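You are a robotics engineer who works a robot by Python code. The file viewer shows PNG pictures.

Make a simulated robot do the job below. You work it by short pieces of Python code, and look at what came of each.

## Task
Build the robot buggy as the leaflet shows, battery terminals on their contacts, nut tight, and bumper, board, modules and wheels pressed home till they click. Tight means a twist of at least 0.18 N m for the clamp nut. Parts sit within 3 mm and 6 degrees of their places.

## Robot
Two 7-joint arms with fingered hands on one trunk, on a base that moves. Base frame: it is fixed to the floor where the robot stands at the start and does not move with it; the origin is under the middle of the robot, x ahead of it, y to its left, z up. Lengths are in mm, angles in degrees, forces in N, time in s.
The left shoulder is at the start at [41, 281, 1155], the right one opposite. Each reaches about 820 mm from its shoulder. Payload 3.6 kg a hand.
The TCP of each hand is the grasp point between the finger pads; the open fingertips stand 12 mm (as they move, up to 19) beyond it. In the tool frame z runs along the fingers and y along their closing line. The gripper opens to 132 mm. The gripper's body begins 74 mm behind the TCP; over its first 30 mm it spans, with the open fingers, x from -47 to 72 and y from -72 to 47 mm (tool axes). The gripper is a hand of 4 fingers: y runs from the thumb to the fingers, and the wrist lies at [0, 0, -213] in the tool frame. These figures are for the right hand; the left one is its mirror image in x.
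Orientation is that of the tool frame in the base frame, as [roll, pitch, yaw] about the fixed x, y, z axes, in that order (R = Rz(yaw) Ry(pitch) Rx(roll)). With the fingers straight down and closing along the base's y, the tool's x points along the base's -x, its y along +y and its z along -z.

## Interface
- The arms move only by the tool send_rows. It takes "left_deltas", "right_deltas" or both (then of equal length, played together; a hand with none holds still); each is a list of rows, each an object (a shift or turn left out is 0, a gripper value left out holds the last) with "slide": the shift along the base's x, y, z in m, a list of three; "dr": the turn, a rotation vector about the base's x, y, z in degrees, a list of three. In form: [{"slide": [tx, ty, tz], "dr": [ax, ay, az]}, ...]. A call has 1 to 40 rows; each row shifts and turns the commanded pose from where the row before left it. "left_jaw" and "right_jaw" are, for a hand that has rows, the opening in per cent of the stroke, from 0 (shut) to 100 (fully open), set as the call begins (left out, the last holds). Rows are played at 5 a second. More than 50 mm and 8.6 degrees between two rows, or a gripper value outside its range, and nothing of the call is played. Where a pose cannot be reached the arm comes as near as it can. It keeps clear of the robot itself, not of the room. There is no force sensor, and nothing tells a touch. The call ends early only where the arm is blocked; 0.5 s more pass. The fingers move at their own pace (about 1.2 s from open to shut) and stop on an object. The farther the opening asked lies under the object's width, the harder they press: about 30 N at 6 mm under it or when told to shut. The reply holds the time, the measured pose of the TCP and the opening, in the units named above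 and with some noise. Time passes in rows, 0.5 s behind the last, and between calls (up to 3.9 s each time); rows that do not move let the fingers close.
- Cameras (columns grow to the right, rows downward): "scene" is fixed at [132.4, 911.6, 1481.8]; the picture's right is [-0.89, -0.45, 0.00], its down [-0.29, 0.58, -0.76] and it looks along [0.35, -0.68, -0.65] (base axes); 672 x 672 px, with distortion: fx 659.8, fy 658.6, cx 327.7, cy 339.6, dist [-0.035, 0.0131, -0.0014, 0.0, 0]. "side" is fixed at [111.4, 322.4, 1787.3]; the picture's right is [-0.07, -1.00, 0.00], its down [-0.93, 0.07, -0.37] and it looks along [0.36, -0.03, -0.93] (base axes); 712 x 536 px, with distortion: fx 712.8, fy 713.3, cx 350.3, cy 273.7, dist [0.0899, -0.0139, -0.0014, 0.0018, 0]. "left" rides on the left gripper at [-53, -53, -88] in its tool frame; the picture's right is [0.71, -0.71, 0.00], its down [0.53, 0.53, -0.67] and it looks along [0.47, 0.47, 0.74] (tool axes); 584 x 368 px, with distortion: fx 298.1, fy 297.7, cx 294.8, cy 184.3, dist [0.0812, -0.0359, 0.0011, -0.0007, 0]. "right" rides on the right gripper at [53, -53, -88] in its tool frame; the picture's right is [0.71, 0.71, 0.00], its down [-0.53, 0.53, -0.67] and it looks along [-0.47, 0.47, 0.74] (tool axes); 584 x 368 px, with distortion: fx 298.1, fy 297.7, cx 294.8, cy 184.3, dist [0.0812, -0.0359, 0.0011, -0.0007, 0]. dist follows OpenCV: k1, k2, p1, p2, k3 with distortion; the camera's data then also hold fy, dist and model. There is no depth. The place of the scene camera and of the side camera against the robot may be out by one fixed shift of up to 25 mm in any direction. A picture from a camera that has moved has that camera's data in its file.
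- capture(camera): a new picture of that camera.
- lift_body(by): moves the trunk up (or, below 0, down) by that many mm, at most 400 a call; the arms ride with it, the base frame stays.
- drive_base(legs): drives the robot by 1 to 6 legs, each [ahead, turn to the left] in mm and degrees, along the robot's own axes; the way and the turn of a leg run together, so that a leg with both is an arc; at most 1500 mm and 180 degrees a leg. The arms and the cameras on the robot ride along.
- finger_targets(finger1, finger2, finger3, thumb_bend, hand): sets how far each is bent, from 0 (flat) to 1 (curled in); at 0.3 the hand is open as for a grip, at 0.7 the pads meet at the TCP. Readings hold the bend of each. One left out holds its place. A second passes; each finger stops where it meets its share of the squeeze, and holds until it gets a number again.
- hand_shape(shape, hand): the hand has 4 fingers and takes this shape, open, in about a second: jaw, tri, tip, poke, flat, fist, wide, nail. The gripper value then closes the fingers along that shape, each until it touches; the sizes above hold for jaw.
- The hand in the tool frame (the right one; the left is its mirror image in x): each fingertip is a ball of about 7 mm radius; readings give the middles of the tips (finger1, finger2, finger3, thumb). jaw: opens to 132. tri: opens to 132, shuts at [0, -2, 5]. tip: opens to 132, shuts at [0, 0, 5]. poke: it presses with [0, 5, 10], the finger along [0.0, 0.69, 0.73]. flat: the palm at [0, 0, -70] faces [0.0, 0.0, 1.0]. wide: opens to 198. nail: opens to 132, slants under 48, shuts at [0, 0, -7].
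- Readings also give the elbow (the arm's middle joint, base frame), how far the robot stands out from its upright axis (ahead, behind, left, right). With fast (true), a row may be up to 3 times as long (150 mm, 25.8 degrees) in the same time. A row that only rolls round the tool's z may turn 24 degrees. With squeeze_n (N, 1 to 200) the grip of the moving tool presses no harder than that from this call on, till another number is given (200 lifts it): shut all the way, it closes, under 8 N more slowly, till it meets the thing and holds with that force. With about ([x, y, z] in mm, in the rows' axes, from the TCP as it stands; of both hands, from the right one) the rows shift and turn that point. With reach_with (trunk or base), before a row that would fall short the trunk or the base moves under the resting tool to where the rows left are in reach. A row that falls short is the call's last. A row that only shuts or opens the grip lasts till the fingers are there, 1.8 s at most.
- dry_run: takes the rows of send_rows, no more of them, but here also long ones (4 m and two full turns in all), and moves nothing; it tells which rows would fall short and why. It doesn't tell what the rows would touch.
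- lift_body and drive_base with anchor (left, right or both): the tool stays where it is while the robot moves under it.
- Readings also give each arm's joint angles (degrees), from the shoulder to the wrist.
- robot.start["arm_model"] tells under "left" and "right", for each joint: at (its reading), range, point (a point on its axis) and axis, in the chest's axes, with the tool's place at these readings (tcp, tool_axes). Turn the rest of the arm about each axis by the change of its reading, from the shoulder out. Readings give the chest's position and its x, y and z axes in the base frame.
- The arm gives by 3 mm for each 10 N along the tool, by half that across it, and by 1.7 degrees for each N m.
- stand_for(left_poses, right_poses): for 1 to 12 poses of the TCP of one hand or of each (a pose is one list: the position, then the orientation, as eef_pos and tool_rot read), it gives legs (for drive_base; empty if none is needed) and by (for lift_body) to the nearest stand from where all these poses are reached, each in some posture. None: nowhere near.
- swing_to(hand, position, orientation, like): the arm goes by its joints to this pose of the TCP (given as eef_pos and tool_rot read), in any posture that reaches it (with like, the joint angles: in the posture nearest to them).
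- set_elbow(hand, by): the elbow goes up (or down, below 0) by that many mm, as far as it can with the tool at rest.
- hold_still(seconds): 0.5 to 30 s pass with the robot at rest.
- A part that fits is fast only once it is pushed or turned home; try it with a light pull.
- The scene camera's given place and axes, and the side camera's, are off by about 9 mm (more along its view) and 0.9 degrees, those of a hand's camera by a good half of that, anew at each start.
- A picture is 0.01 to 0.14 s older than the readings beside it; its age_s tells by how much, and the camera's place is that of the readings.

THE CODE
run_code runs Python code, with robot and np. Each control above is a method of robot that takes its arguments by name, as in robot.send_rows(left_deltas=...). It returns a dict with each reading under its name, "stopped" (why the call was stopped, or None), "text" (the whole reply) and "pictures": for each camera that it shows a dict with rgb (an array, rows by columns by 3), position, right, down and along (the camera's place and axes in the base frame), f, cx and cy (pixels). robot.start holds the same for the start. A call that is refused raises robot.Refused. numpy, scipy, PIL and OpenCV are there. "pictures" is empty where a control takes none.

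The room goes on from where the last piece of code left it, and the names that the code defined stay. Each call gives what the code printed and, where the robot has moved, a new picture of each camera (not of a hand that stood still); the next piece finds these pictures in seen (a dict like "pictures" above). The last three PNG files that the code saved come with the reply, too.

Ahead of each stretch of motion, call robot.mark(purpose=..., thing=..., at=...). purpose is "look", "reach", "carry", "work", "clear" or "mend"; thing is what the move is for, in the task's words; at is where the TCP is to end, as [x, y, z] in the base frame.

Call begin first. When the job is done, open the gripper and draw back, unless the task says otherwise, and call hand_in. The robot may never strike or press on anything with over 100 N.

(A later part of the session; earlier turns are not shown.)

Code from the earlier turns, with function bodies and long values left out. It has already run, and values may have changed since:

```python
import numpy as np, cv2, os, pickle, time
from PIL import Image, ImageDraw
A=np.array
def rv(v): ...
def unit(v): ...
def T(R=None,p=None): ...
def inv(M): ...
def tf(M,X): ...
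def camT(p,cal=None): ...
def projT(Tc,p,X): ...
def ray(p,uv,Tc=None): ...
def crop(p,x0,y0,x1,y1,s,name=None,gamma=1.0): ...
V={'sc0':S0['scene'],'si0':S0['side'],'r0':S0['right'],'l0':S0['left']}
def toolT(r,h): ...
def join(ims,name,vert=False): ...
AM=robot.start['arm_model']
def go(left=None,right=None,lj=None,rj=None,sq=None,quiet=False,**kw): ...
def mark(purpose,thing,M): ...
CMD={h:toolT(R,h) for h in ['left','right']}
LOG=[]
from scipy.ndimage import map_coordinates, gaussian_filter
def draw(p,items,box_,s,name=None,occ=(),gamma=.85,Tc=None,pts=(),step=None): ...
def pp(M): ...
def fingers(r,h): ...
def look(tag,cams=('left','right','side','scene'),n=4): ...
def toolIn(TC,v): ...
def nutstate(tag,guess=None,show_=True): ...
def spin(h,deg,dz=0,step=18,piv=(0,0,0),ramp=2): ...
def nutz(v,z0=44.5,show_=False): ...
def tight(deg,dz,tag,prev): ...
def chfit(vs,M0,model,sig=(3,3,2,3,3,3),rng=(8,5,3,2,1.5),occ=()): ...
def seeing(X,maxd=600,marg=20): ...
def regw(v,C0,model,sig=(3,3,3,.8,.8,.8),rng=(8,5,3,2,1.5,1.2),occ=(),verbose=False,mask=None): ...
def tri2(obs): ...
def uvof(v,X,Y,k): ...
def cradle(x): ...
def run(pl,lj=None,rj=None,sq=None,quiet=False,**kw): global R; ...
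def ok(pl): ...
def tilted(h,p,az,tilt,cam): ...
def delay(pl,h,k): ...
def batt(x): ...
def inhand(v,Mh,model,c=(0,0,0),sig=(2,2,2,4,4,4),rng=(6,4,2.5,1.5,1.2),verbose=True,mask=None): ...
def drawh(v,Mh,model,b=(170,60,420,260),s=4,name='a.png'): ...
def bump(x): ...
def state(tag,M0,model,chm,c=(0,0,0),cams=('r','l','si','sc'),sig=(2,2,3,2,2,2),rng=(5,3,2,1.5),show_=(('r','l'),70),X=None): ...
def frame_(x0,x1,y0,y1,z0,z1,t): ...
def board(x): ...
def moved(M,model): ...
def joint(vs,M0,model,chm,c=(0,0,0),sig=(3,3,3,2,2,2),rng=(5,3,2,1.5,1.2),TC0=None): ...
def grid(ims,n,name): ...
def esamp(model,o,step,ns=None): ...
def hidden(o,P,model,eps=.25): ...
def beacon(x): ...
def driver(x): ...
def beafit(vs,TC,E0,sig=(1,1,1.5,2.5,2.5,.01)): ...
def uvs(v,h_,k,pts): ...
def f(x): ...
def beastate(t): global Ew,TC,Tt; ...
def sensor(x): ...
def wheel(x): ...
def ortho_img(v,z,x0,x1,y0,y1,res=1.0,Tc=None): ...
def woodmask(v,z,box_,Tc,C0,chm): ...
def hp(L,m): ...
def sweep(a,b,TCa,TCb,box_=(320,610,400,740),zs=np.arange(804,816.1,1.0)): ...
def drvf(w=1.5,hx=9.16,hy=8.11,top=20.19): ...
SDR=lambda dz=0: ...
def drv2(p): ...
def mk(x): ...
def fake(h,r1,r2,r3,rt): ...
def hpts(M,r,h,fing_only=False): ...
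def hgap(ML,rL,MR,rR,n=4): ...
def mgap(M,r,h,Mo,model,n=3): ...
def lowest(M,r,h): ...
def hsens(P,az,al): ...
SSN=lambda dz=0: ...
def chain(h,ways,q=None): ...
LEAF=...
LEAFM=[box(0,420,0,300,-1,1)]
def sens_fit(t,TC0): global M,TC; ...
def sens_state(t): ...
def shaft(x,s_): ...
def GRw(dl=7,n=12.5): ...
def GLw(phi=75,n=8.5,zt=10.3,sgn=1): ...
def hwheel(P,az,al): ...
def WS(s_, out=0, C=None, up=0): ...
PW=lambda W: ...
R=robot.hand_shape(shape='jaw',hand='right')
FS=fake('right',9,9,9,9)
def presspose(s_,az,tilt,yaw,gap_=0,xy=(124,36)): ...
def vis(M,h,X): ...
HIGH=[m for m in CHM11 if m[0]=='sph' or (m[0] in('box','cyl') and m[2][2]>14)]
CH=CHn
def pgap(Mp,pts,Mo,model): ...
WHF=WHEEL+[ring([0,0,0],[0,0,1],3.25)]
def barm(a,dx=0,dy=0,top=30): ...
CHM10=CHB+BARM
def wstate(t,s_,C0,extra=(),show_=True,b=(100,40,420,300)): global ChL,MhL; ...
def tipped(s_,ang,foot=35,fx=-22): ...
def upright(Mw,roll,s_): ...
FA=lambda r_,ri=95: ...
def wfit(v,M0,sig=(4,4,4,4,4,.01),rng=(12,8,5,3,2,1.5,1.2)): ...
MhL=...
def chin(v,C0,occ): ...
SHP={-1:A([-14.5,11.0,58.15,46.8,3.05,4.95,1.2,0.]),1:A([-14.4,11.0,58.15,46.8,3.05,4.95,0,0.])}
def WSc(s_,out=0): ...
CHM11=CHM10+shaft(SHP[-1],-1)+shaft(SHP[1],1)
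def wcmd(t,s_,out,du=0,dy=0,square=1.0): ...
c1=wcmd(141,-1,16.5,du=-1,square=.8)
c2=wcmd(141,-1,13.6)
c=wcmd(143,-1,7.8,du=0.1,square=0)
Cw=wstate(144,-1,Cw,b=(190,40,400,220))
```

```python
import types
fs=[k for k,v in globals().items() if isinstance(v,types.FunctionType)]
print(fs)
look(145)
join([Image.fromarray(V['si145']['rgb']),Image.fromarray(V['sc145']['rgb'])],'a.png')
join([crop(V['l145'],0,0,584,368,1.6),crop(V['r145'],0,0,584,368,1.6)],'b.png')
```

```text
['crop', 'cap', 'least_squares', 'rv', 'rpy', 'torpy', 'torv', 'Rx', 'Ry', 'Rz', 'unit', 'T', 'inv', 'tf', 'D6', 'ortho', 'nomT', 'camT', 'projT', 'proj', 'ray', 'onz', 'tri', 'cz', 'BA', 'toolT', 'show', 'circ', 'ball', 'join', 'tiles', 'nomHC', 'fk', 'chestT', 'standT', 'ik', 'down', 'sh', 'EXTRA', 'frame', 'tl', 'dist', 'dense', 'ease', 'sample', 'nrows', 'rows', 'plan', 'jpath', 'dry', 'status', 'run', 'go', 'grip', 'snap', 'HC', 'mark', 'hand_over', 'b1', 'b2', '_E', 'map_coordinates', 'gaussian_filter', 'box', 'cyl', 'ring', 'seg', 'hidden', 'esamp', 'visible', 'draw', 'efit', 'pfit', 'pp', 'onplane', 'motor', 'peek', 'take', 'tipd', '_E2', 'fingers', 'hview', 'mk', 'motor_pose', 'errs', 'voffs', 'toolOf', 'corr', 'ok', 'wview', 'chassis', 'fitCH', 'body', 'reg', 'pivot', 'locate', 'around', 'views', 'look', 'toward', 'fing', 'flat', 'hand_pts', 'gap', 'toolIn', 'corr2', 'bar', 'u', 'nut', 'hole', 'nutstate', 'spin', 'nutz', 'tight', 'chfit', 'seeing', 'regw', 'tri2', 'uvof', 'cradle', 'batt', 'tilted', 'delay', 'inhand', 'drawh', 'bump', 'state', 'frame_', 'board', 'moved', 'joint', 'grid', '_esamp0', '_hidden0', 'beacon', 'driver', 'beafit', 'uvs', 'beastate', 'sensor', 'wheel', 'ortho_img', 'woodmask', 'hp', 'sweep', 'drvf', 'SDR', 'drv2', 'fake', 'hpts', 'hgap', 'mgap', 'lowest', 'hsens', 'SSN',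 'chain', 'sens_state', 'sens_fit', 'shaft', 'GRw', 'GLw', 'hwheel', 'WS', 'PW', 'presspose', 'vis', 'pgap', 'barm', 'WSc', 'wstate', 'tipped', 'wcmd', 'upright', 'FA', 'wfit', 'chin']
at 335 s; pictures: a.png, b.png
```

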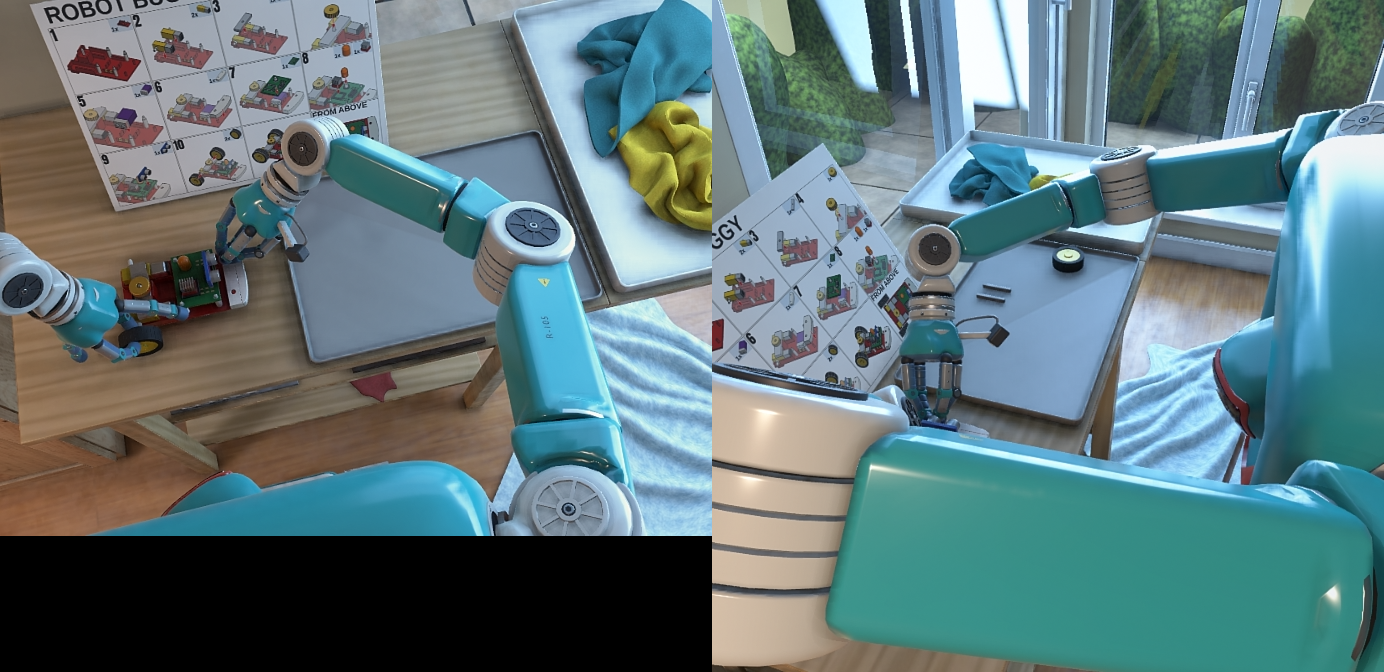

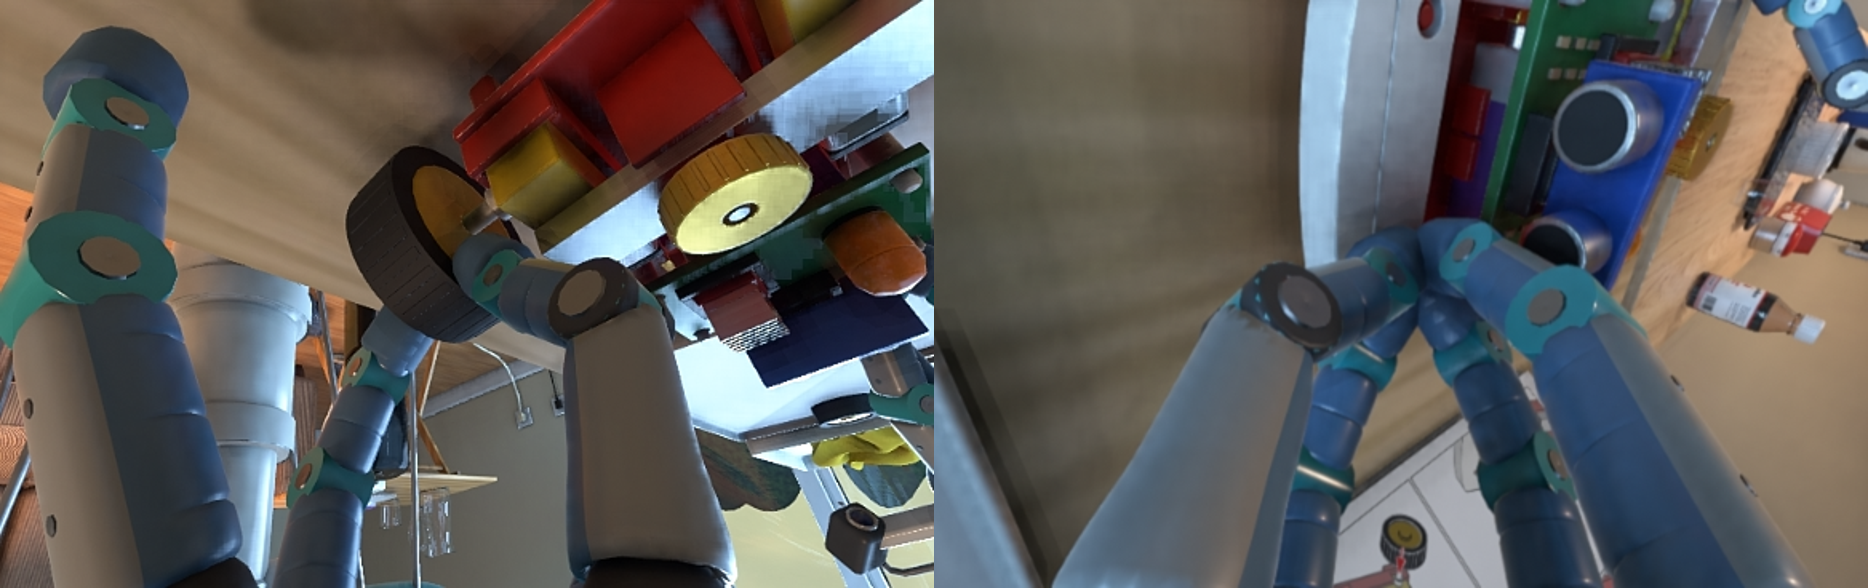

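```python
a=crop(V['l145'],240,95,350,195,9,None,.6)
b=crop(V['si145'],100,120,300,220,5,None,.9)
a.save('a.png'); b.save('b.png')
print(sorted([k for k in V if k[0]=='l'],key=lambda k:int(''.join(c for c in k if c.isdigit()) or 0))[-15:])
print(WHF); print(CHM11[-6:]); print(SHP)
print(pp(Cw)); print(pp(CH)); print(pp(CMD['left']),pp(CMD['right']))
print(pp(MhL))
print(R['left_joint angles'],R['right_joint angles'])
print(AM['left']['range'],AM['right']['range'])
```

```text
['l131', 'l132', 'l133', 'l134', 'l135', 'l136', 'l137', 'l138', 'l139', 'l140', 'l141', 'l142', 'l143', 'l144', 'l145']
[('cyl', array([0., 0., 0.]), array([ 0.  ,  0.  , 19.54]), 27.82, True), ('ring', array([ 0.  ,  0.  , 19.54]), array([0., 0., 1.]), 20.68), ('ring', array([ 0.  ,  0.  , 19.54]), array([0., 0., 1.]), 6.4), ('ring', array([0., 0., 0.]), array([0., 0., 1.]), 20.68), ('ring', array([0., 0., 0.]), array([0., 0., 1.]), 3.25)]
[('cyl', array([-14.4 , -56.95,  11.  ]), array([-14.37, -58.15,  11.  ]), 2.05, False), ('ring', array([-14.37, -58.15,  11.  ]), array([ 0.02, -1.  ,  0.  ]), 2.05), ('cyl', array([-14.4,  40.4,  11. ]), array([-14.4,  46.8,  11. ]), 4.95, True), ('cyl', array([-14.4,  46.8,  11. ]), array([-14.4 ,  56.95,  11.  ]), 3.05, True), ('cyl', array([-14.4 ,  56.95,  11.  ]), array([-14.4 ,  58.15,  11.  ]), 2.05, False), ('ring', array([-14.4 ,  58.15,  11.  ]), array([0., 1., 0.]), 2.05)]
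{-1: array([-14.5 ,  11.  ,  58.15,  46.8 ,   3.05,   4.95,   1.2 ,   0.  ]), 1: array([-14.4 ,  11.  ,  58.15,  46.8 ,   3.05,   4.95,   0.  ,   0.  ])}
[468.31 583.8  827.54  -3.65   0.15 -80.88]
[463.93 585.59 825.49   0.     0.   -79.79]
[404.13 592.1  867.53 172.68 -17.84 -77.48] [516.09 464.8  852.31 148.07 -35.06 165.33]
[-1.32 -8.77 25.78  0.07 87.7  90.04]
[107.5, 46.2, -124.1, 108.9, -54.9, 31.6, 55.9] [64.7, 28.3, -63.6, 65.2, 113.4, -66.4, -22.5]
[[-66.0, 170.0], [-23.0, 147.0], [-147.0, 147.0], [2.0, 144.0], [-164.0, 164.0], [-115.0, 115.0], [-172.0, 172.0]] [[-66.0, 170.0], [-23.0, 147.0], [-147.0, 147.0], [2.0, 144.0], [-164.0, 164.0], [-115.0, 115.0], [-172.0, 172.0]]
at 335 s; pictures: a.png, b.png
```

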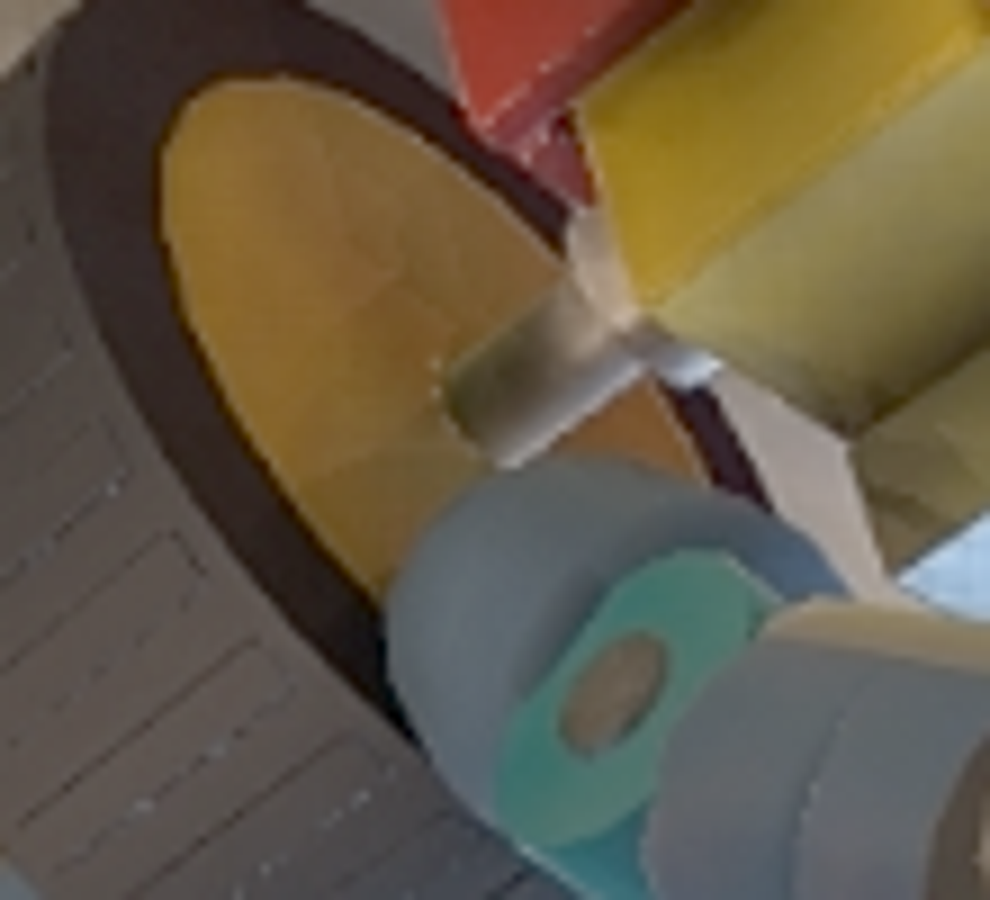

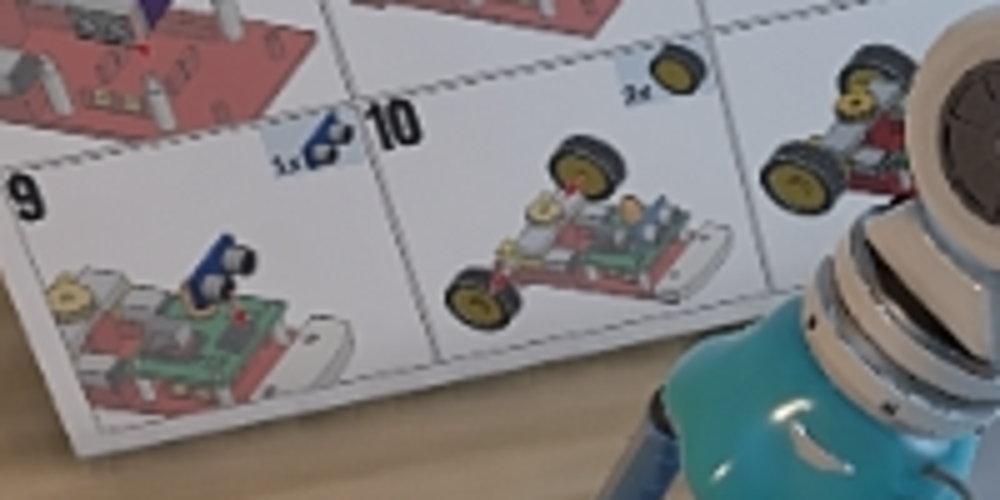

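```python
ims=[crop(V[k],255,110,335,180,7,None,.55) for k in ['l141','l142','l143']]
join(ims,'a.png')
ims=[crop(V[k],255,110,335,180,7,None,.55) for k in ['l139','l140','l144']]
join(ims,'b.png')
```

```text
at 335 s; pictures: a.png, b.png
```

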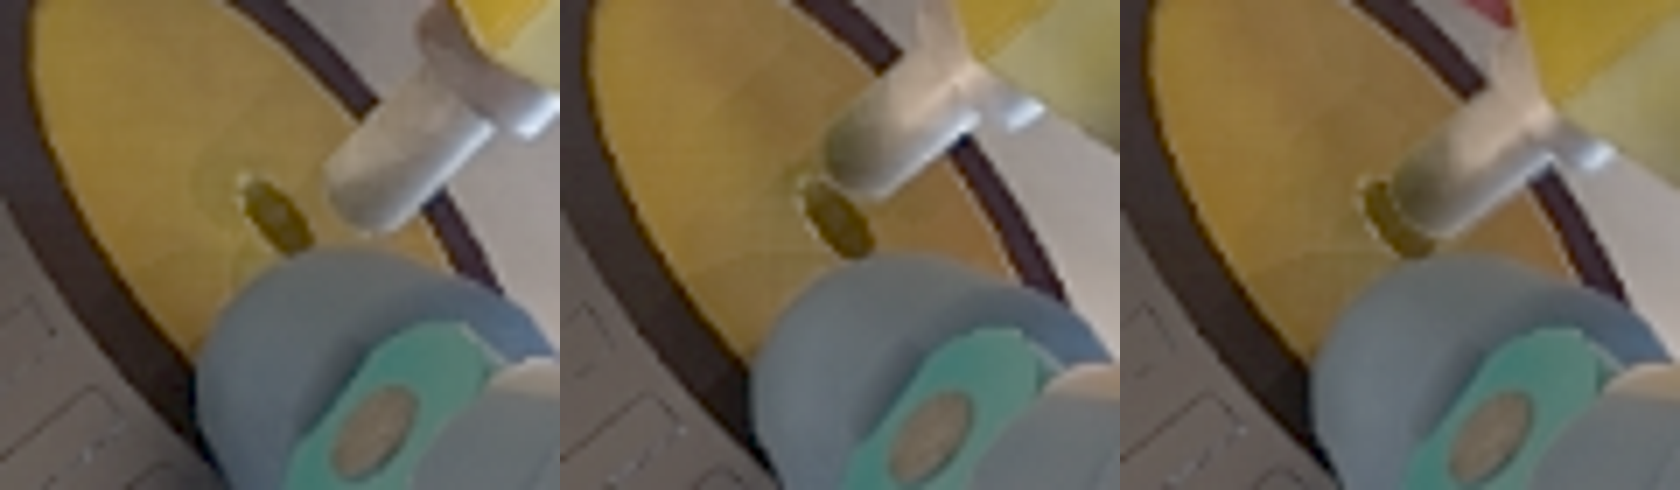

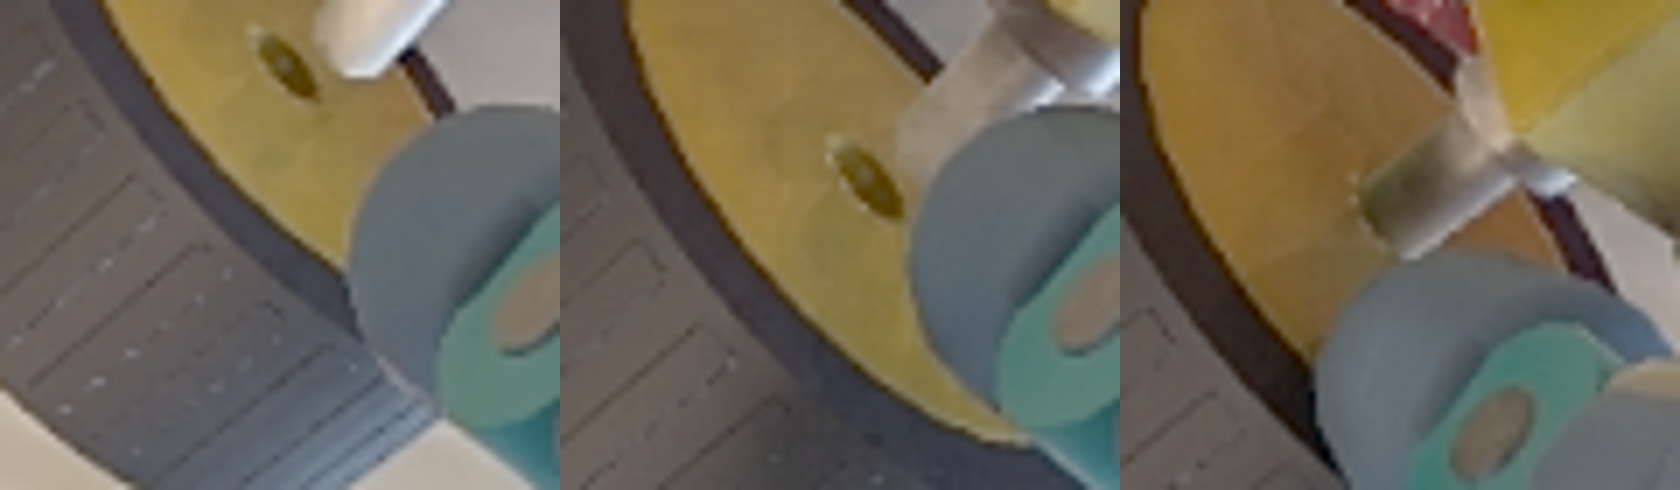

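```python
print(pp(LEAF)); print(LEAFM)
print({k:v for k,v in R.items() if k not in('pictures','text')})
# rank stored views by resolution on the leaflet's 'from above' panel
p=V['si145']; 
o,d=camT(p)[:3,3],None
def hit(p,uv,M,ax):
    Tc=camT(p); r=ray(p,uv); return r
print(hit(V['si145'],(355,130),LEAF,2))
```

```text
[681.   222.   812.   119.1   -0.03  99.18]
[('box', array([ 0.,  0., -1.]), array([420., 300.,   1.]), True)]
{'stopped': None, 'clock': 335.4, 'left_eef_pos': [404.5, 593.0, 868.6], 'left_tool_rot': [172.4, -17.5, -77.3], 'left_opening': 13.8, 'left_shape': 'tip', 'left_bend': [0.28, 0.65, 0.28, 0.66], 'left_fingertips': [[-75.0, -0.4, 4.1], [0.2, 14.8, 4.7], [75.0, 0.4, 4.0], [0.2, -12.0, 4.1]], 'left_joint angles': [107.5, 46.2, -124.1, 108.9, -54.9, 31.6, 55.9], 'left_elbow': [296.9, 834.3, 1274.1], 'right_eef_pos': [517.6, 464.7, 851.4], 'right_tool_rot': [148.3, -34.9, 165.2], 'right_opening': 0.0, 'right_shape': 'jaw', 'right_bend': [0.69, 0.7, 0.71, 0.7], 'right_fingertips': [[6.1, 0.1, 7.5], [0.1, 5.0, 6.2], [-6.3, 0.5, 3.9], [0.2, -3.4, 6.2]], 'right_joint angles': [64.7, 28.3, -63.6, 65.2, 113.4, -66.4, -22.5], 'right_elbow': [400.2, 112.3, 1045.6], "left joints allow a turn about the tool's z of": [240.0, -160.0], 'trunk travel left (down, up)': [-426.0, 250.0], 'robot x, y, heading': [27.8, 408.7, 8.2], 'stands out': [601.0, 260.0, 451.0, 421.0], 'chest position': [34.3, 412.5, 1148.5], 'chest axes': [[0.9893, 0.1433, -0.029], [-0.1434, 0.9897, 0.0], [0.0287, 0.0041, 0.9996]]}
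(array([ 116.36,  319.11, 1774.72]), array([[ 0.53, -0.04, -0.84]]))
at 335 s; pictures: none, as the robot has not moved
```

```python
o,d=ray(V['si145'],(355,140)); d=d[0]
n=LEAF[:3,2]; t=((LEAF[:3,3]-o)@n)/(d@n); Pl=o+t*d; print(Pl,tf(inv(LEAF),Pl))
c=[]
for k,p in V.items():
    if 'rgb' not in p: continue
    try: Tc=camT(p)
    except Exception: continue
    q=tf(inv(Tc),Pl)
    if q[2]<20: continue
    uv=projT(Tc,p,Pl)[0]; H,W=p['rgb'].shape[:2]
    if 20<uv[0]<W-20 and 20<uv[1]<H-20 and np.hypot(q[0],q[1])<1.2*q[2]:
        v=Tc[:3,3]-Pl; c.append((p['f']/np.linalg.norm(v)*np.sqrt(abs(unit(v)@n)),k))
c.sort(reverse=True); print(c[:14])
def rect(k,x0,x1,y0,y1,s=5):
    p=V[k]; X,Y=np.meshgrid(np.arange(x1,x0,-1/s),np.arange(y1,y0,-1/s))
    P=tf(LEAF,np.c_[X.ravel(),Y.ravel(),0*X.ravel()]); uv=projT(camT(p),p,P)
    im=np.stack([map_coordinates(p['rgb'][...,i].astype(float),[uv[:,1],uv[:,0]],order=3,mode='constant') for i in range(3)],-1)
    return Image.fromarray(im.reshape(X.shape+(3,)).clip(0,255).astype('uint8'))
ims=[rect(k,-10,150,-10,130,3) for _,k in c[:8]]
join(ims[:4],'a.png'); join(ims[4:],'b.png')
```

```text
[689.38 273.5  841.65] [49.52 33.91  0.  ]
[(np.float64(2.482790670336736), 'r37'), (np.float64(2.4804689803946833), 'r36'), (np.float64(2.1686834222811817), 'r38'), (np.float64(1.9786560526314745), 'r35'), (np.float64(1.8895157257044803), 'r113'), (np.float64(1.7911880455997296), 'r111'), (np.float64(1.2542937531805947), 'r122'), (np.float64(1.2072432506060577), 'r83'), (np.float64(1.2022453051306907), 'r85'), (np.float64(1.1904210872258103), 'r87'), (np.float64(1.1866969228087192), 'r86'), (np.float64(1.160270089776541), 'r82'), (np.float64(0.6029038755880987), 'si99'), (np.float64(0.6029038755880987), 'si98')]
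at 335 s; pictures: a.png, b.png
```

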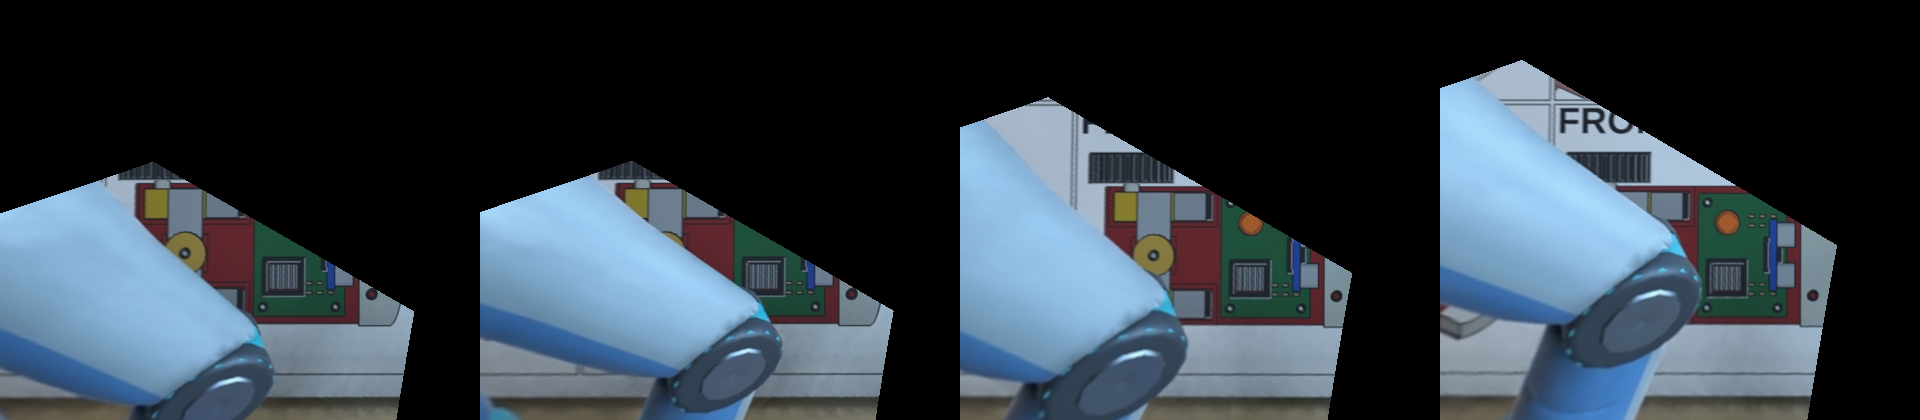

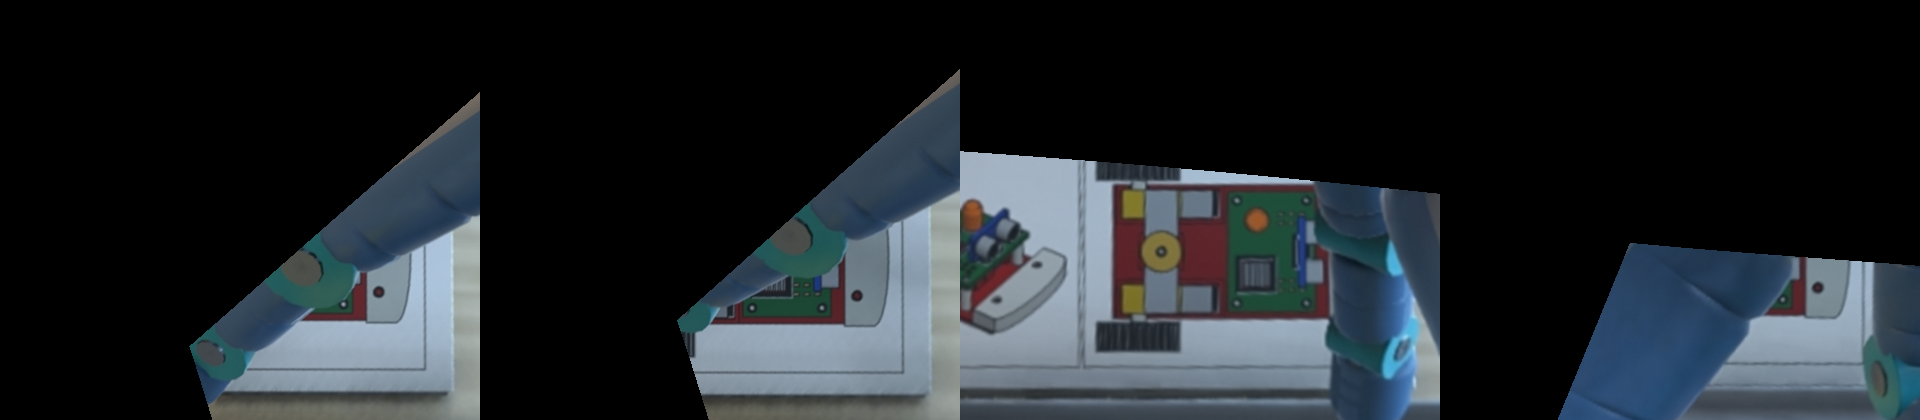

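```python
Cw=wstate(145,-1,Cw,b=(200,60,380,220))
print(pp(Cw))
M0=wcmd(145,-1,10.18,0,0,0.0); M1=wcmd(145,-1,10.18,0,0,1.0)
print(pp(CMD['left'])); print(pp(M0)); print(pp(M1))
for du,dy in((1,0),(0,1)): print(wcmd(145,-1,10.18,du,dy,1.0)[:3,3]-M1[:3,3])
print(wcmd(145,-1,9.18,0,0,1.0)[:3,3]-M1[:3,3])
for L in LOG[-5:]: print(pp(L['cmd']['left']),L['r']['left_eef_pos'],L['r']['left_fingertips'][1],L['r']['left_fingertips'][3],L['r']['chest position'])
```

```text
fit [ 0.01 -0.   -0.01 -0.   -0.01 -0.  ] | n [(2131, 2504)] med px [0.38]
chassis vs CH [ 2.56  3.99  2.04 -3.66  0.14 -1.09]
wheel rel seat (u,Y,n) [-0.26  0.28 10.18] axis [ 1.44 -0.8 ] | wheel bottom z 814.9842198730422 | tool in wheel [26.11 -1.31  7.72]
[468.31 583.78 827.53  -3.66   0.14 -80.88]
[404.13 592.1  867.53 172.68 -17.84 -77.48]
[404.19 591.83 867.79 172.68 -17.84 -77.48]
[403.63 591.83 867.64 174.18 -17.93 -78.75]
[0.06 0.01 1.  ]
[-0.18  0.98  0.  ]
[ 0.98  0.18 -0.06]
[ 391.24  589.5   865.48 -179.67  -17.93  -83.33] [390.3, 591.0, 866.7] [-0.2, 22.7, 4.7] [0.1, -24.5, 5.6] [34.5, 412.7, 1148.5]
[ 392.38  589.25  864.55 -179.62  -17.93  -83.41] [392.0, 592.2, 863.5] [0.2, 14.8, 4.7] [0.1, -11.5, 3.7] [34.6, 412.6, 1148.5]
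[398.8  590.86 870.48 173.13 -17.86 -77.78] [397.5, 592.7, 871.5] [0.2, 14.8, 4.7] [0.1, -11.5, 3.7] [34.6, 412.6, 1148.5]
[399.13 591.1  867.67 172.68 -17.84 -77.48] [399.4, 592.8, 867.8] [0.2, 14.8, 4.7] [0.1, -11.5, 3.7] [34.8, 412.7, 1148.5]
[404.13 592.1  867.53 172.68 -17.84 -77.48] [404.5, 593.0, 868.6] [0.2, 14.8, 4.7] [0.2, -12.0, 4.1] [34.3, 412.5, 1148.5]
at 335 s; pictures: a.png
```

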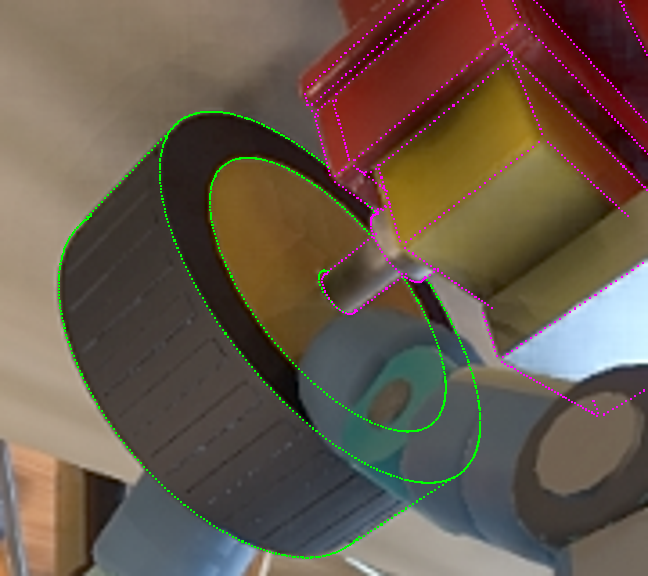

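```python
N=16
Ms=[CMD['left']]
for i in range(1,N+1):
    r_=0.9*min(1,i/2,(N-i)/2); a=2*np.pi*(i-1)/7
    Ms.append(wcmd(145,-1,10.18-3.5*i/N,r_*np.cos(a),-r_*np.sin(a),min(1,i/3)))
pl={'left':Ms}
print(ok(pl))
mark('work','near wheel onto its shaft',Ms[-1])
run(pl)
look(146,('left','right'))
Cw=wstate(146,-1,Cw,b=(200,60,380,220))
```

```text
DRY: ['every row is in reach']
None
left pos [406.  595.1 867.9] err [-1.07  2.65  0.47] [-0.2   0.14  0.19] open 14.2 tip q [ 108.   46. -124.  109.  -56.   30.   56.]
   tips [[-75.0, -0.4, 4.1], [-0.3, 14.0, 5.0], [75.0, 0.4, 4.0], [1.0, -11.9, 4.9]] bend [0.28, 0.66, 0.28, 0.66]
t 338.8 stopped None chest z 1148.5
fit [-0.66  2.46  1.38  0.09  0.09 -1.13] | n [(2201, 2557)] med px [0.36]
chassis vs CH [ 2.61  6.46  3.31 -3.57  0.17 -2.23]
wheel rel seat (u,Y,n) [-0.53  0.03 10.32] axis [ 1.04 -0.97] | wheel bottom z 815.8263171830075 | tool in wheel [26.17 -2.9   8.01]
at 339 s; pictures: scene, side, a.png
```

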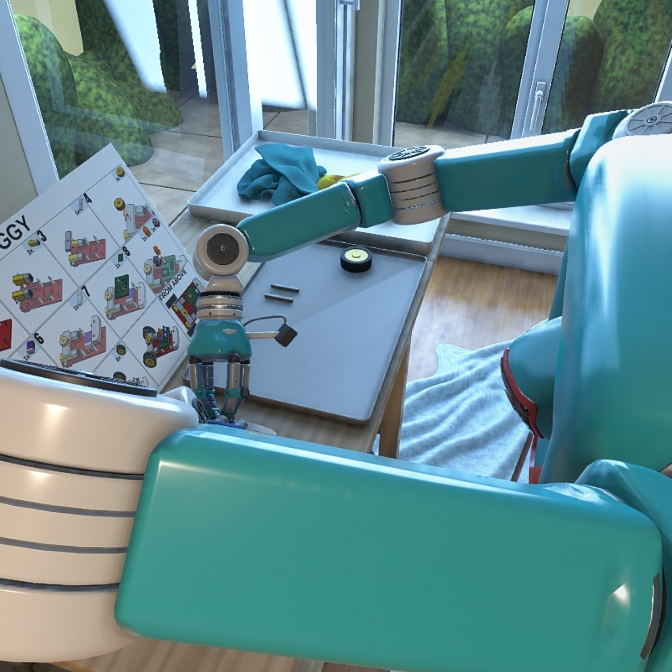

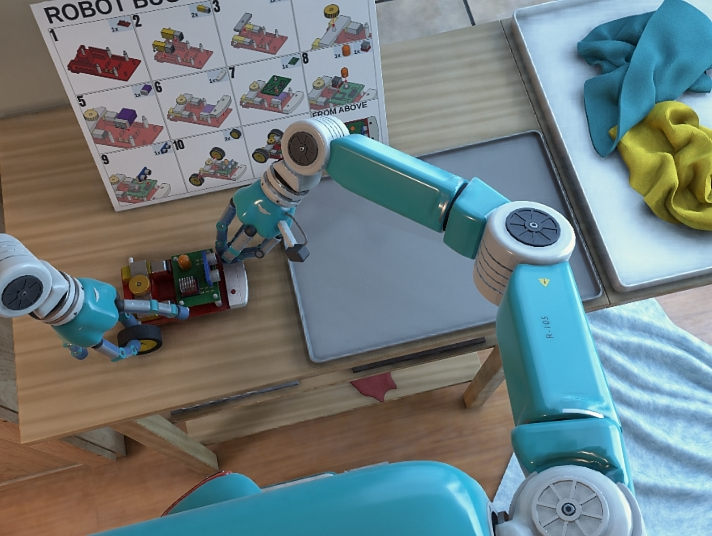

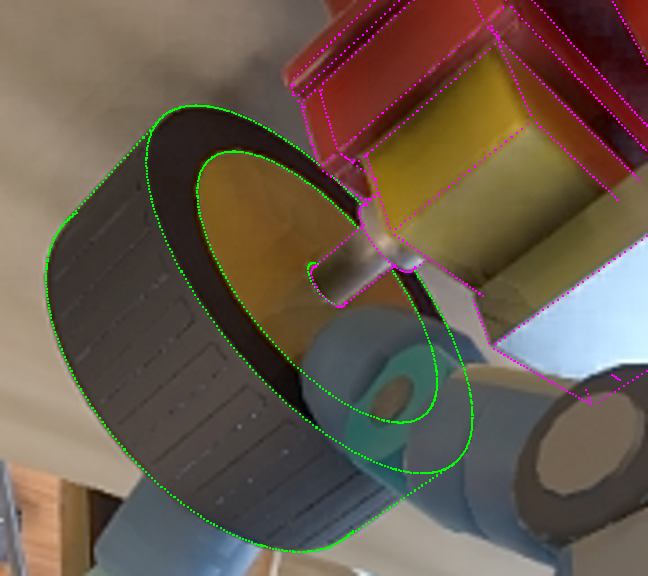

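```python
for m in fingers(R,'right'): print(m)
print(FS['right_fingertips'] if isinstance(FS,dict) else FS)
import dis
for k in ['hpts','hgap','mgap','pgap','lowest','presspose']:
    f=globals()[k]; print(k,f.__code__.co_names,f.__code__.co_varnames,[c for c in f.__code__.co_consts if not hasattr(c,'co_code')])
for m in CHM11: print(m[0],np.round(m[1],1),np.round(m[2],1),m[3:] )
print(len(HIGH))
```

```text
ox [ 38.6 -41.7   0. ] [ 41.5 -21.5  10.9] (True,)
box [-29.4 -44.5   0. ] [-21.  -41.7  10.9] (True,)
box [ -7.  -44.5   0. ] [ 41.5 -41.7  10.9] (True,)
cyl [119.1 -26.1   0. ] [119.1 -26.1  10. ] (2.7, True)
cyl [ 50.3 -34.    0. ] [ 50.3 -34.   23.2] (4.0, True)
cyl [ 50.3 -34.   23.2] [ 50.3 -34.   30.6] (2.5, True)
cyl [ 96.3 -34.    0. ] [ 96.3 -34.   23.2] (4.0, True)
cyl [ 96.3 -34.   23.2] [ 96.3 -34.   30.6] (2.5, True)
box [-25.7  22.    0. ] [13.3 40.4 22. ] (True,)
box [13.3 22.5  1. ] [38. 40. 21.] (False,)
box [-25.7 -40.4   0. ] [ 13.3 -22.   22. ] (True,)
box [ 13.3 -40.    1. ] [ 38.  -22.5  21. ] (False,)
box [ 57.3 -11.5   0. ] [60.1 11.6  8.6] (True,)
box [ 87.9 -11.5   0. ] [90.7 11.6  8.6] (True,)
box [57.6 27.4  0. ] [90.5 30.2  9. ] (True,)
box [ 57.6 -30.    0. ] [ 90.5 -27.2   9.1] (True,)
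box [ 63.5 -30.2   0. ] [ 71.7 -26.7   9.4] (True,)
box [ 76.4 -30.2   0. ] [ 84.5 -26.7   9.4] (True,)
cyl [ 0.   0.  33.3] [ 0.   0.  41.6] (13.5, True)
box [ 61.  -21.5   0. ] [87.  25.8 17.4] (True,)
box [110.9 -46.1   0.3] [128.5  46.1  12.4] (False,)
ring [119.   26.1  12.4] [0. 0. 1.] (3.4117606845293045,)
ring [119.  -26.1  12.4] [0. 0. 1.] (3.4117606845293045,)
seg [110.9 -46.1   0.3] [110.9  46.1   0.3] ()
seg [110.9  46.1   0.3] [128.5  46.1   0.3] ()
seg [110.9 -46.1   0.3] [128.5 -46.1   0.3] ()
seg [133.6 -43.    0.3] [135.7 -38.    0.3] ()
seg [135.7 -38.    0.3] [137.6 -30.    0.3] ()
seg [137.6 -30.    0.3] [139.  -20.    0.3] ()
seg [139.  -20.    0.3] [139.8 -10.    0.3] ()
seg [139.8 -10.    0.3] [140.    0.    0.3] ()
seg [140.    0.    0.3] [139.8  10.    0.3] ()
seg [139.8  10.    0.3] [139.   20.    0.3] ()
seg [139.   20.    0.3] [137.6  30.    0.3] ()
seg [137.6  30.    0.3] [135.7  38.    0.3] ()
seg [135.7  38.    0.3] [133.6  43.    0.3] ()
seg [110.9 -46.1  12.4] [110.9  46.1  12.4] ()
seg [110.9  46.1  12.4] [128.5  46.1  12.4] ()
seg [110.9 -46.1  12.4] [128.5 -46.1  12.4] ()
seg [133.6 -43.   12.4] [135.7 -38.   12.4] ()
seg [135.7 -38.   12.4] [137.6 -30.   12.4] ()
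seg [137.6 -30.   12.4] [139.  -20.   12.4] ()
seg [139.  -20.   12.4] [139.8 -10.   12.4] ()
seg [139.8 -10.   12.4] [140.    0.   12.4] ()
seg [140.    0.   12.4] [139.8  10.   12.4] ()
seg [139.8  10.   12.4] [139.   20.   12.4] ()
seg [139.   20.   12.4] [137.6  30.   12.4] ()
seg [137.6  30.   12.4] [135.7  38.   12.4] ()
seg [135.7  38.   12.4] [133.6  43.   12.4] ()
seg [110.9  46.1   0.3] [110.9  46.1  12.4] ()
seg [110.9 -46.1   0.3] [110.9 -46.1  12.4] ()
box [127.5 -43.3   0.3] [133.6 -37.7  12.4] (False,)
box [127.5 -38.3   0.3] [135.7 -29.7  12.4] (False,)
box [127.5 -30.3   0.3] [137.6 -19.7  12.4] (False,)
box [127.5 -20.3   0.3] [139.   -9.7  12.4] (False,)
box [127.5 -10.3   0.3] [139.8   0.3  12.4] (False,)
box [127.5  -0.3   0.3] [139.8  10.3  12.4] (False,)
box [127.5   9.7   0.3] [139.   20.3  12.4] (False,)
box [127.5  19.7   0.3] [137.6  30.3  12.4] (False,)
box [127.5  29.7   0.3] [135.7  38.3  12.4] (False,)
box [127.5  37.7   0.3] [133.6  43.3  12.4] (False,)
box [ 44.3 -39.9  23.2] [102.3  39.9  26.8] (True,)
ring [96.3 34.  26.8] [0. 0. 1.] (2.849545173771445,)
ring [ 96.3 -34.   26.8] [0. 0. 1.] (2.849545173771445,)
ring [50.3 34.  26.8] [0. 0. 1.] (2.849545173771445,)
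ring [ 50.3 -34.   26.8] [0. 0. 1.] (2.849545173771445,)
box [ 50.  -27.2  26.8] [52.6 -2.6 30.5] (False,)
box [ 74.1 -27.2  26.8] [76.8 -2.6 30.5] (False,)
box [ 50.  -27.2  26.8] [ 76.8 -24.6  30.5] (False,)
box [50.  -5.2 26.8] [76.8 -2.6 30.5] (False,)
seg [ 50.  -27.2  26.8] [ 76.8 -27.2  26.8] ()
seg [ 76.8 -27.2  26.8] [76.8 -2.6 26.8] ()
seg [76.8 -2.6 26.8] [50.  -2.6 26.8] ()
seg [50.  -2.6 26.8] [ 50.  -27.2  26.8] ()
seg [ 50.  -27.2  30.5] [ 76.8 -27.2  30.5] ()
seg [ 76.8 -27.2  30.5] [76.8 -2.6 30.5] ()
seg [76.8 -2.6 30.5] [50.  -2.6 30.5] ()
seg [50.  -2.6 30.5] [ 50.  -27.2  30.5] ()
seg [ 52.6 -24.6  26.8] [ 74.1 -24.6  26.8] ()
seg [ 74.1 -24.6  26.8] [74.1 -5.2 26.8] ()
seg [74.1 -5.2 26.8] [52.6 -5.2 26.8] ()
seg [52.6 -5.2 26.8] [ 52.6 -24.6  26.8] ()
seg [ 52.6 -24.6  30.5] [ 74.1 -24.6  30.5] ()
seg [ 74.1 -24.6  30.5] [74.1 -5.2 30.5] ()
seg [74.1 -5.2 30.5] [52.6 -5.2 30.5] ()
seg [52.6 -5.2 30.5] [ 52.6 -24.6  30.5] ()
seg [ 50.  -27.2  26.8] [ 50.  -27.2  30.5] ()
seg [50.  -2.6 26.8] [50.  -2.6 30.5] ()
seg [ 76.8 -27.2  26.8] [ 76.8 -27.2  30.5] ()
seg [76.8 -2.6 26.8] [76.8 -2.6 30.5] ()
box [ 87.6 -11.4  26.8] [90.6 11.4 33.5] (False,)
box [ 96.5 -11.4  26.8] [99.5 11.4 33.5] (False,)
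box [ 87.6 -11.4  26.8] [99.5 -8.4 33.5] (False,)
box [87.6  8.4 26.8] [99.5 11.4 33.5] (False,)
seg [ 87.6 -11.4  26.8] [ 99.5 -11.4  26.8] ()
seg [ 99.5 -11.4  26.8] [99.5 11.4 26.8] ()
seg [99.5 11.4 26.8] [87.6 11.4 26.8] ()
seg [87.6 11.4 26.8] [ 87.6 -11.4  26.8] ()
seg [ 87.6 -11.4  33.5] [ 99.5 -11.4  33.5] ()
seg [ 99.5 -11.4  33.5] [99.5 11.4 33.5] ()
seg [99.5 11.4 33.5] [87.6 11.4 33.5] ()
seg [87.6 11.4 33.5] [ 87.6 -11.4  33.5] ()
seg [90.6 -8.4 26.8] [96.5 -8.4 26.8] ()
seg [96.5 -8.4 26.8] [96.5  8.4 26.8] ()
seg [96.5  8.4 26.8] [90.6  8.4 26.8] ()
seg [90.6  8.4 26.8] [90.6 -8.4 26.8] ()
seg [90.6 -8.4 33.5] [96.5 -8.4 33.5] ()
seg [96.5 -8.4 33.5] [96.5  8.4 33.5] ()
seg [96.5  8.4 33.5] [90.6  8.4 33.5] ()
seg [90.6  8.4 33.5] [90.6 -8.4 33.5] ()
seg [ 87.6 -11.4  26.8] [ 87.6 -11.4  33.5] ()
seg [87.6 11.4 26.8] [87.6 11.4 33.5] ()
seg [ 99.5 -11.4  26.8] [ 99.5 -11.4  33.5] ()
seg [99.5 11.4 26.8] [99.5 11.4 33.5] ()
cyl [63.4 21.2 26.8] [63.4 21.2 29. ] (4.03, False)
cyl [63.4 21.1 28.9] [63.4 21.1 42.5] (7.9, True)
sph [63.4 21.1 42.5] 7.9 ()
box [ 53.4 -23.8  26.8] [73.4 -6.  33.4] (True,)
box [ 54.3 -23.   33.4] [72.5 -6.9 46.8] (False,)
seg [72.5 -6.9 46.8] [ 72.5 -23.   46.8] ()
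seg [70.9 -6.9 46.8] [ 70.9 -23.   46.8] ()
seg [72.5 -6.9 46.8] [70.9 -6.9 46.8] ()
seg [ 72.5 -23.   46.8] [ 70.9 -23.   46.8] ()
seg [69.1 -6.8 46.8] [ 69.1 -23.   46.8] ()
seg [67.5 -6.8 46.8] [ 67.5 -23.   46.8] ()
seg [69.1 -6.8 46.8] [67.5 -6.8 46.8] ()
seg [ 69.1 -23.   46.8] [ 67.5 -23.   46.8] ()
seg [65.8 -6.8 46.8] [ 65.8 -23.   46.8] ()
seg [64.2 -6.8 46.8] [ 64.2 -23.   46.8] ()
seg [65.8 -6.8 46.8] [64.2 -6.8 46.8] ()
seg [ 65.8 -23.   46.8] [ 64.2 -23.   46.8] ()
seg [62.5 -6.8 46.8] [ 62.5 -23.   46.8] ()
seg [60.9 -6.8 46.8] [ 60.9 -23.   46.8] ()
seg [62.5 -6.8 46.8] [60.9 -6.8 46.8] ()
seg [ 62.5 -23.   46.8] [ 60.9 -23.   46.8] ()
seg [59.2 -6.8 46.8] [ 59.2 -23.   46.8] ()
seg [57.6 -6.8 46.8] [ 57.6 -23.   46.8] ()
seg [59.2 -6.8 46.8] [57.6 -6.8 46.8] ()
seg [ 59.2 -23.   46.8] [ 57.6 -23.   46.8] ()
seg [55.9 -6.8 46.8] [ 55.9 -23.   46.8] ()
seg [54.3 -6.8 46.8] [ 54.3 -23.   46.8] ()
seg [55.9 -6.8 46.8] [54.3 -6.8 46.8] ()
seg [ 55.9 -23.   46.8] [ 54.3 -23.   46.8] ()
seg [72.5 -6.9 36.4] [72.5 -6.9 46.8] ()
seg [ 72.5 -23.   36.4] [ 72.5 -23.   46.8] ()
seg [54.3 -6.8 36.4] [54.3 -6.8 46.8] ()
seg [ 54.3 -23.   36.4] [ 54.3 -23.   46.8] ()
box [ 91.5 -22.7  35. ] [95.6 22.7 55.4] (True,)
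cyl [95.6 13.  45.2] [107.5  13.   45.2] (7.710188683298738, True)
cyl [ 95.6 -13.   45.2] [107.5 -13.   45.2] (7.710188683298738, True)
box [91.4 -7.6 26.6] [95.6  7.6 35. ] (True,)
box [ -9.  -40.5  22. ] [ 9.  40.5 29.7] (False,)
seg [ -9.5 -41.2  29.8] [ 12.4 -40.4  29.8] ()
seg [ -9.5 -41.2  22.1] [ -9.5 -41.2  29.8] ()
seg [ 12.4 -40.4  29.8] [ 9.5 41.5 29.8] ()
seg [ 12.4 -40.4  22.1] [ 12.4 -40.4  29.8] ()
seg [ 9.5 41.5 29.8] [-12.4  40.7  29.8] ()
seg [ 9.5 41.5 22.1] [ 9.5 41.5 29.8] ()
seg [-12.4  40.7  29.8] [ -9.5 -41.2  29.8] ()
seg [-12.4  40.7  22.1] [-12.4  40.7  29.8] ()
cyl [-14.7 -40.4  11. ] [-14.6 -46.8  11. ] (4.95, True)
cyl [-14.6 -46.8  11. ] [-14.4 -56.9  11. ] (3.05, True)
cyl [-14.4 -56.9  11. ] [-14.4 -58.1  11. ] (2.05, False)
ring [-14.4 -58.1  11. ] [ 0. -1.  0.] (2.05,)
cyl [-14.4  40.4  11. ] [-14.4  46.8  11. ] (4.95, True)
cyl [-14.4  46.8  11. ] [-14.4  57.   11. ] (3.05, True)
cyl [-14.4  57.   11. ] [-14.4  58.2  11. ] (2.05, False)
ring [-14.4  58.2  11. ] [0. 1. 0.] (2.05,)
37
at 339 s; pictures: none, as the robot has not moved
```

```python
for m in fingers(R,'right'): print(m[0],[np.round(x,1) for x in m[1:]])
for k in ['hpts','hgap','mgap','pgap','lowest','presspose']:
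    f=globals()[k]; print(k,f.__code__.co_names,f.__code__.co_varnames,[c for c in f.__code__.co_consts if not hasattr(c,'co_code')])
print(type(FS), FS['right_fingertips'] if isinstance(FS,dict) else '')
H=hpts(R,'right'); print(type(H),[np.shape(x) for x in H] if isinstance(H,tuple) else np.shape(H))
for m in HIGH: print(m[0],np.round(m[1],1),np.round(m[2],1),m[3:] )
draw(V['r146'],[(toolT(V['r146']['R'],'right'),fingers(V['r146']['R'],'right'))],(170,90,450,300),4,'a.png')
```

```text
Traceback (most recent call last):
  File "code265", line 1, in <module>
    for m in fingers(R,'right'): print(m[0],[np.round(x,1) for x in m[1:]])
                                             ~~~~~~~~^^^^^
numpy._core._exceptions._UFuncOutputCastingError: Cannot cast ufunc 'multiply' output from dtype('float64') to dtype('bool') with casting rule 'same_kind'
at 339 s; pictures: none, as the robot has not moved
```

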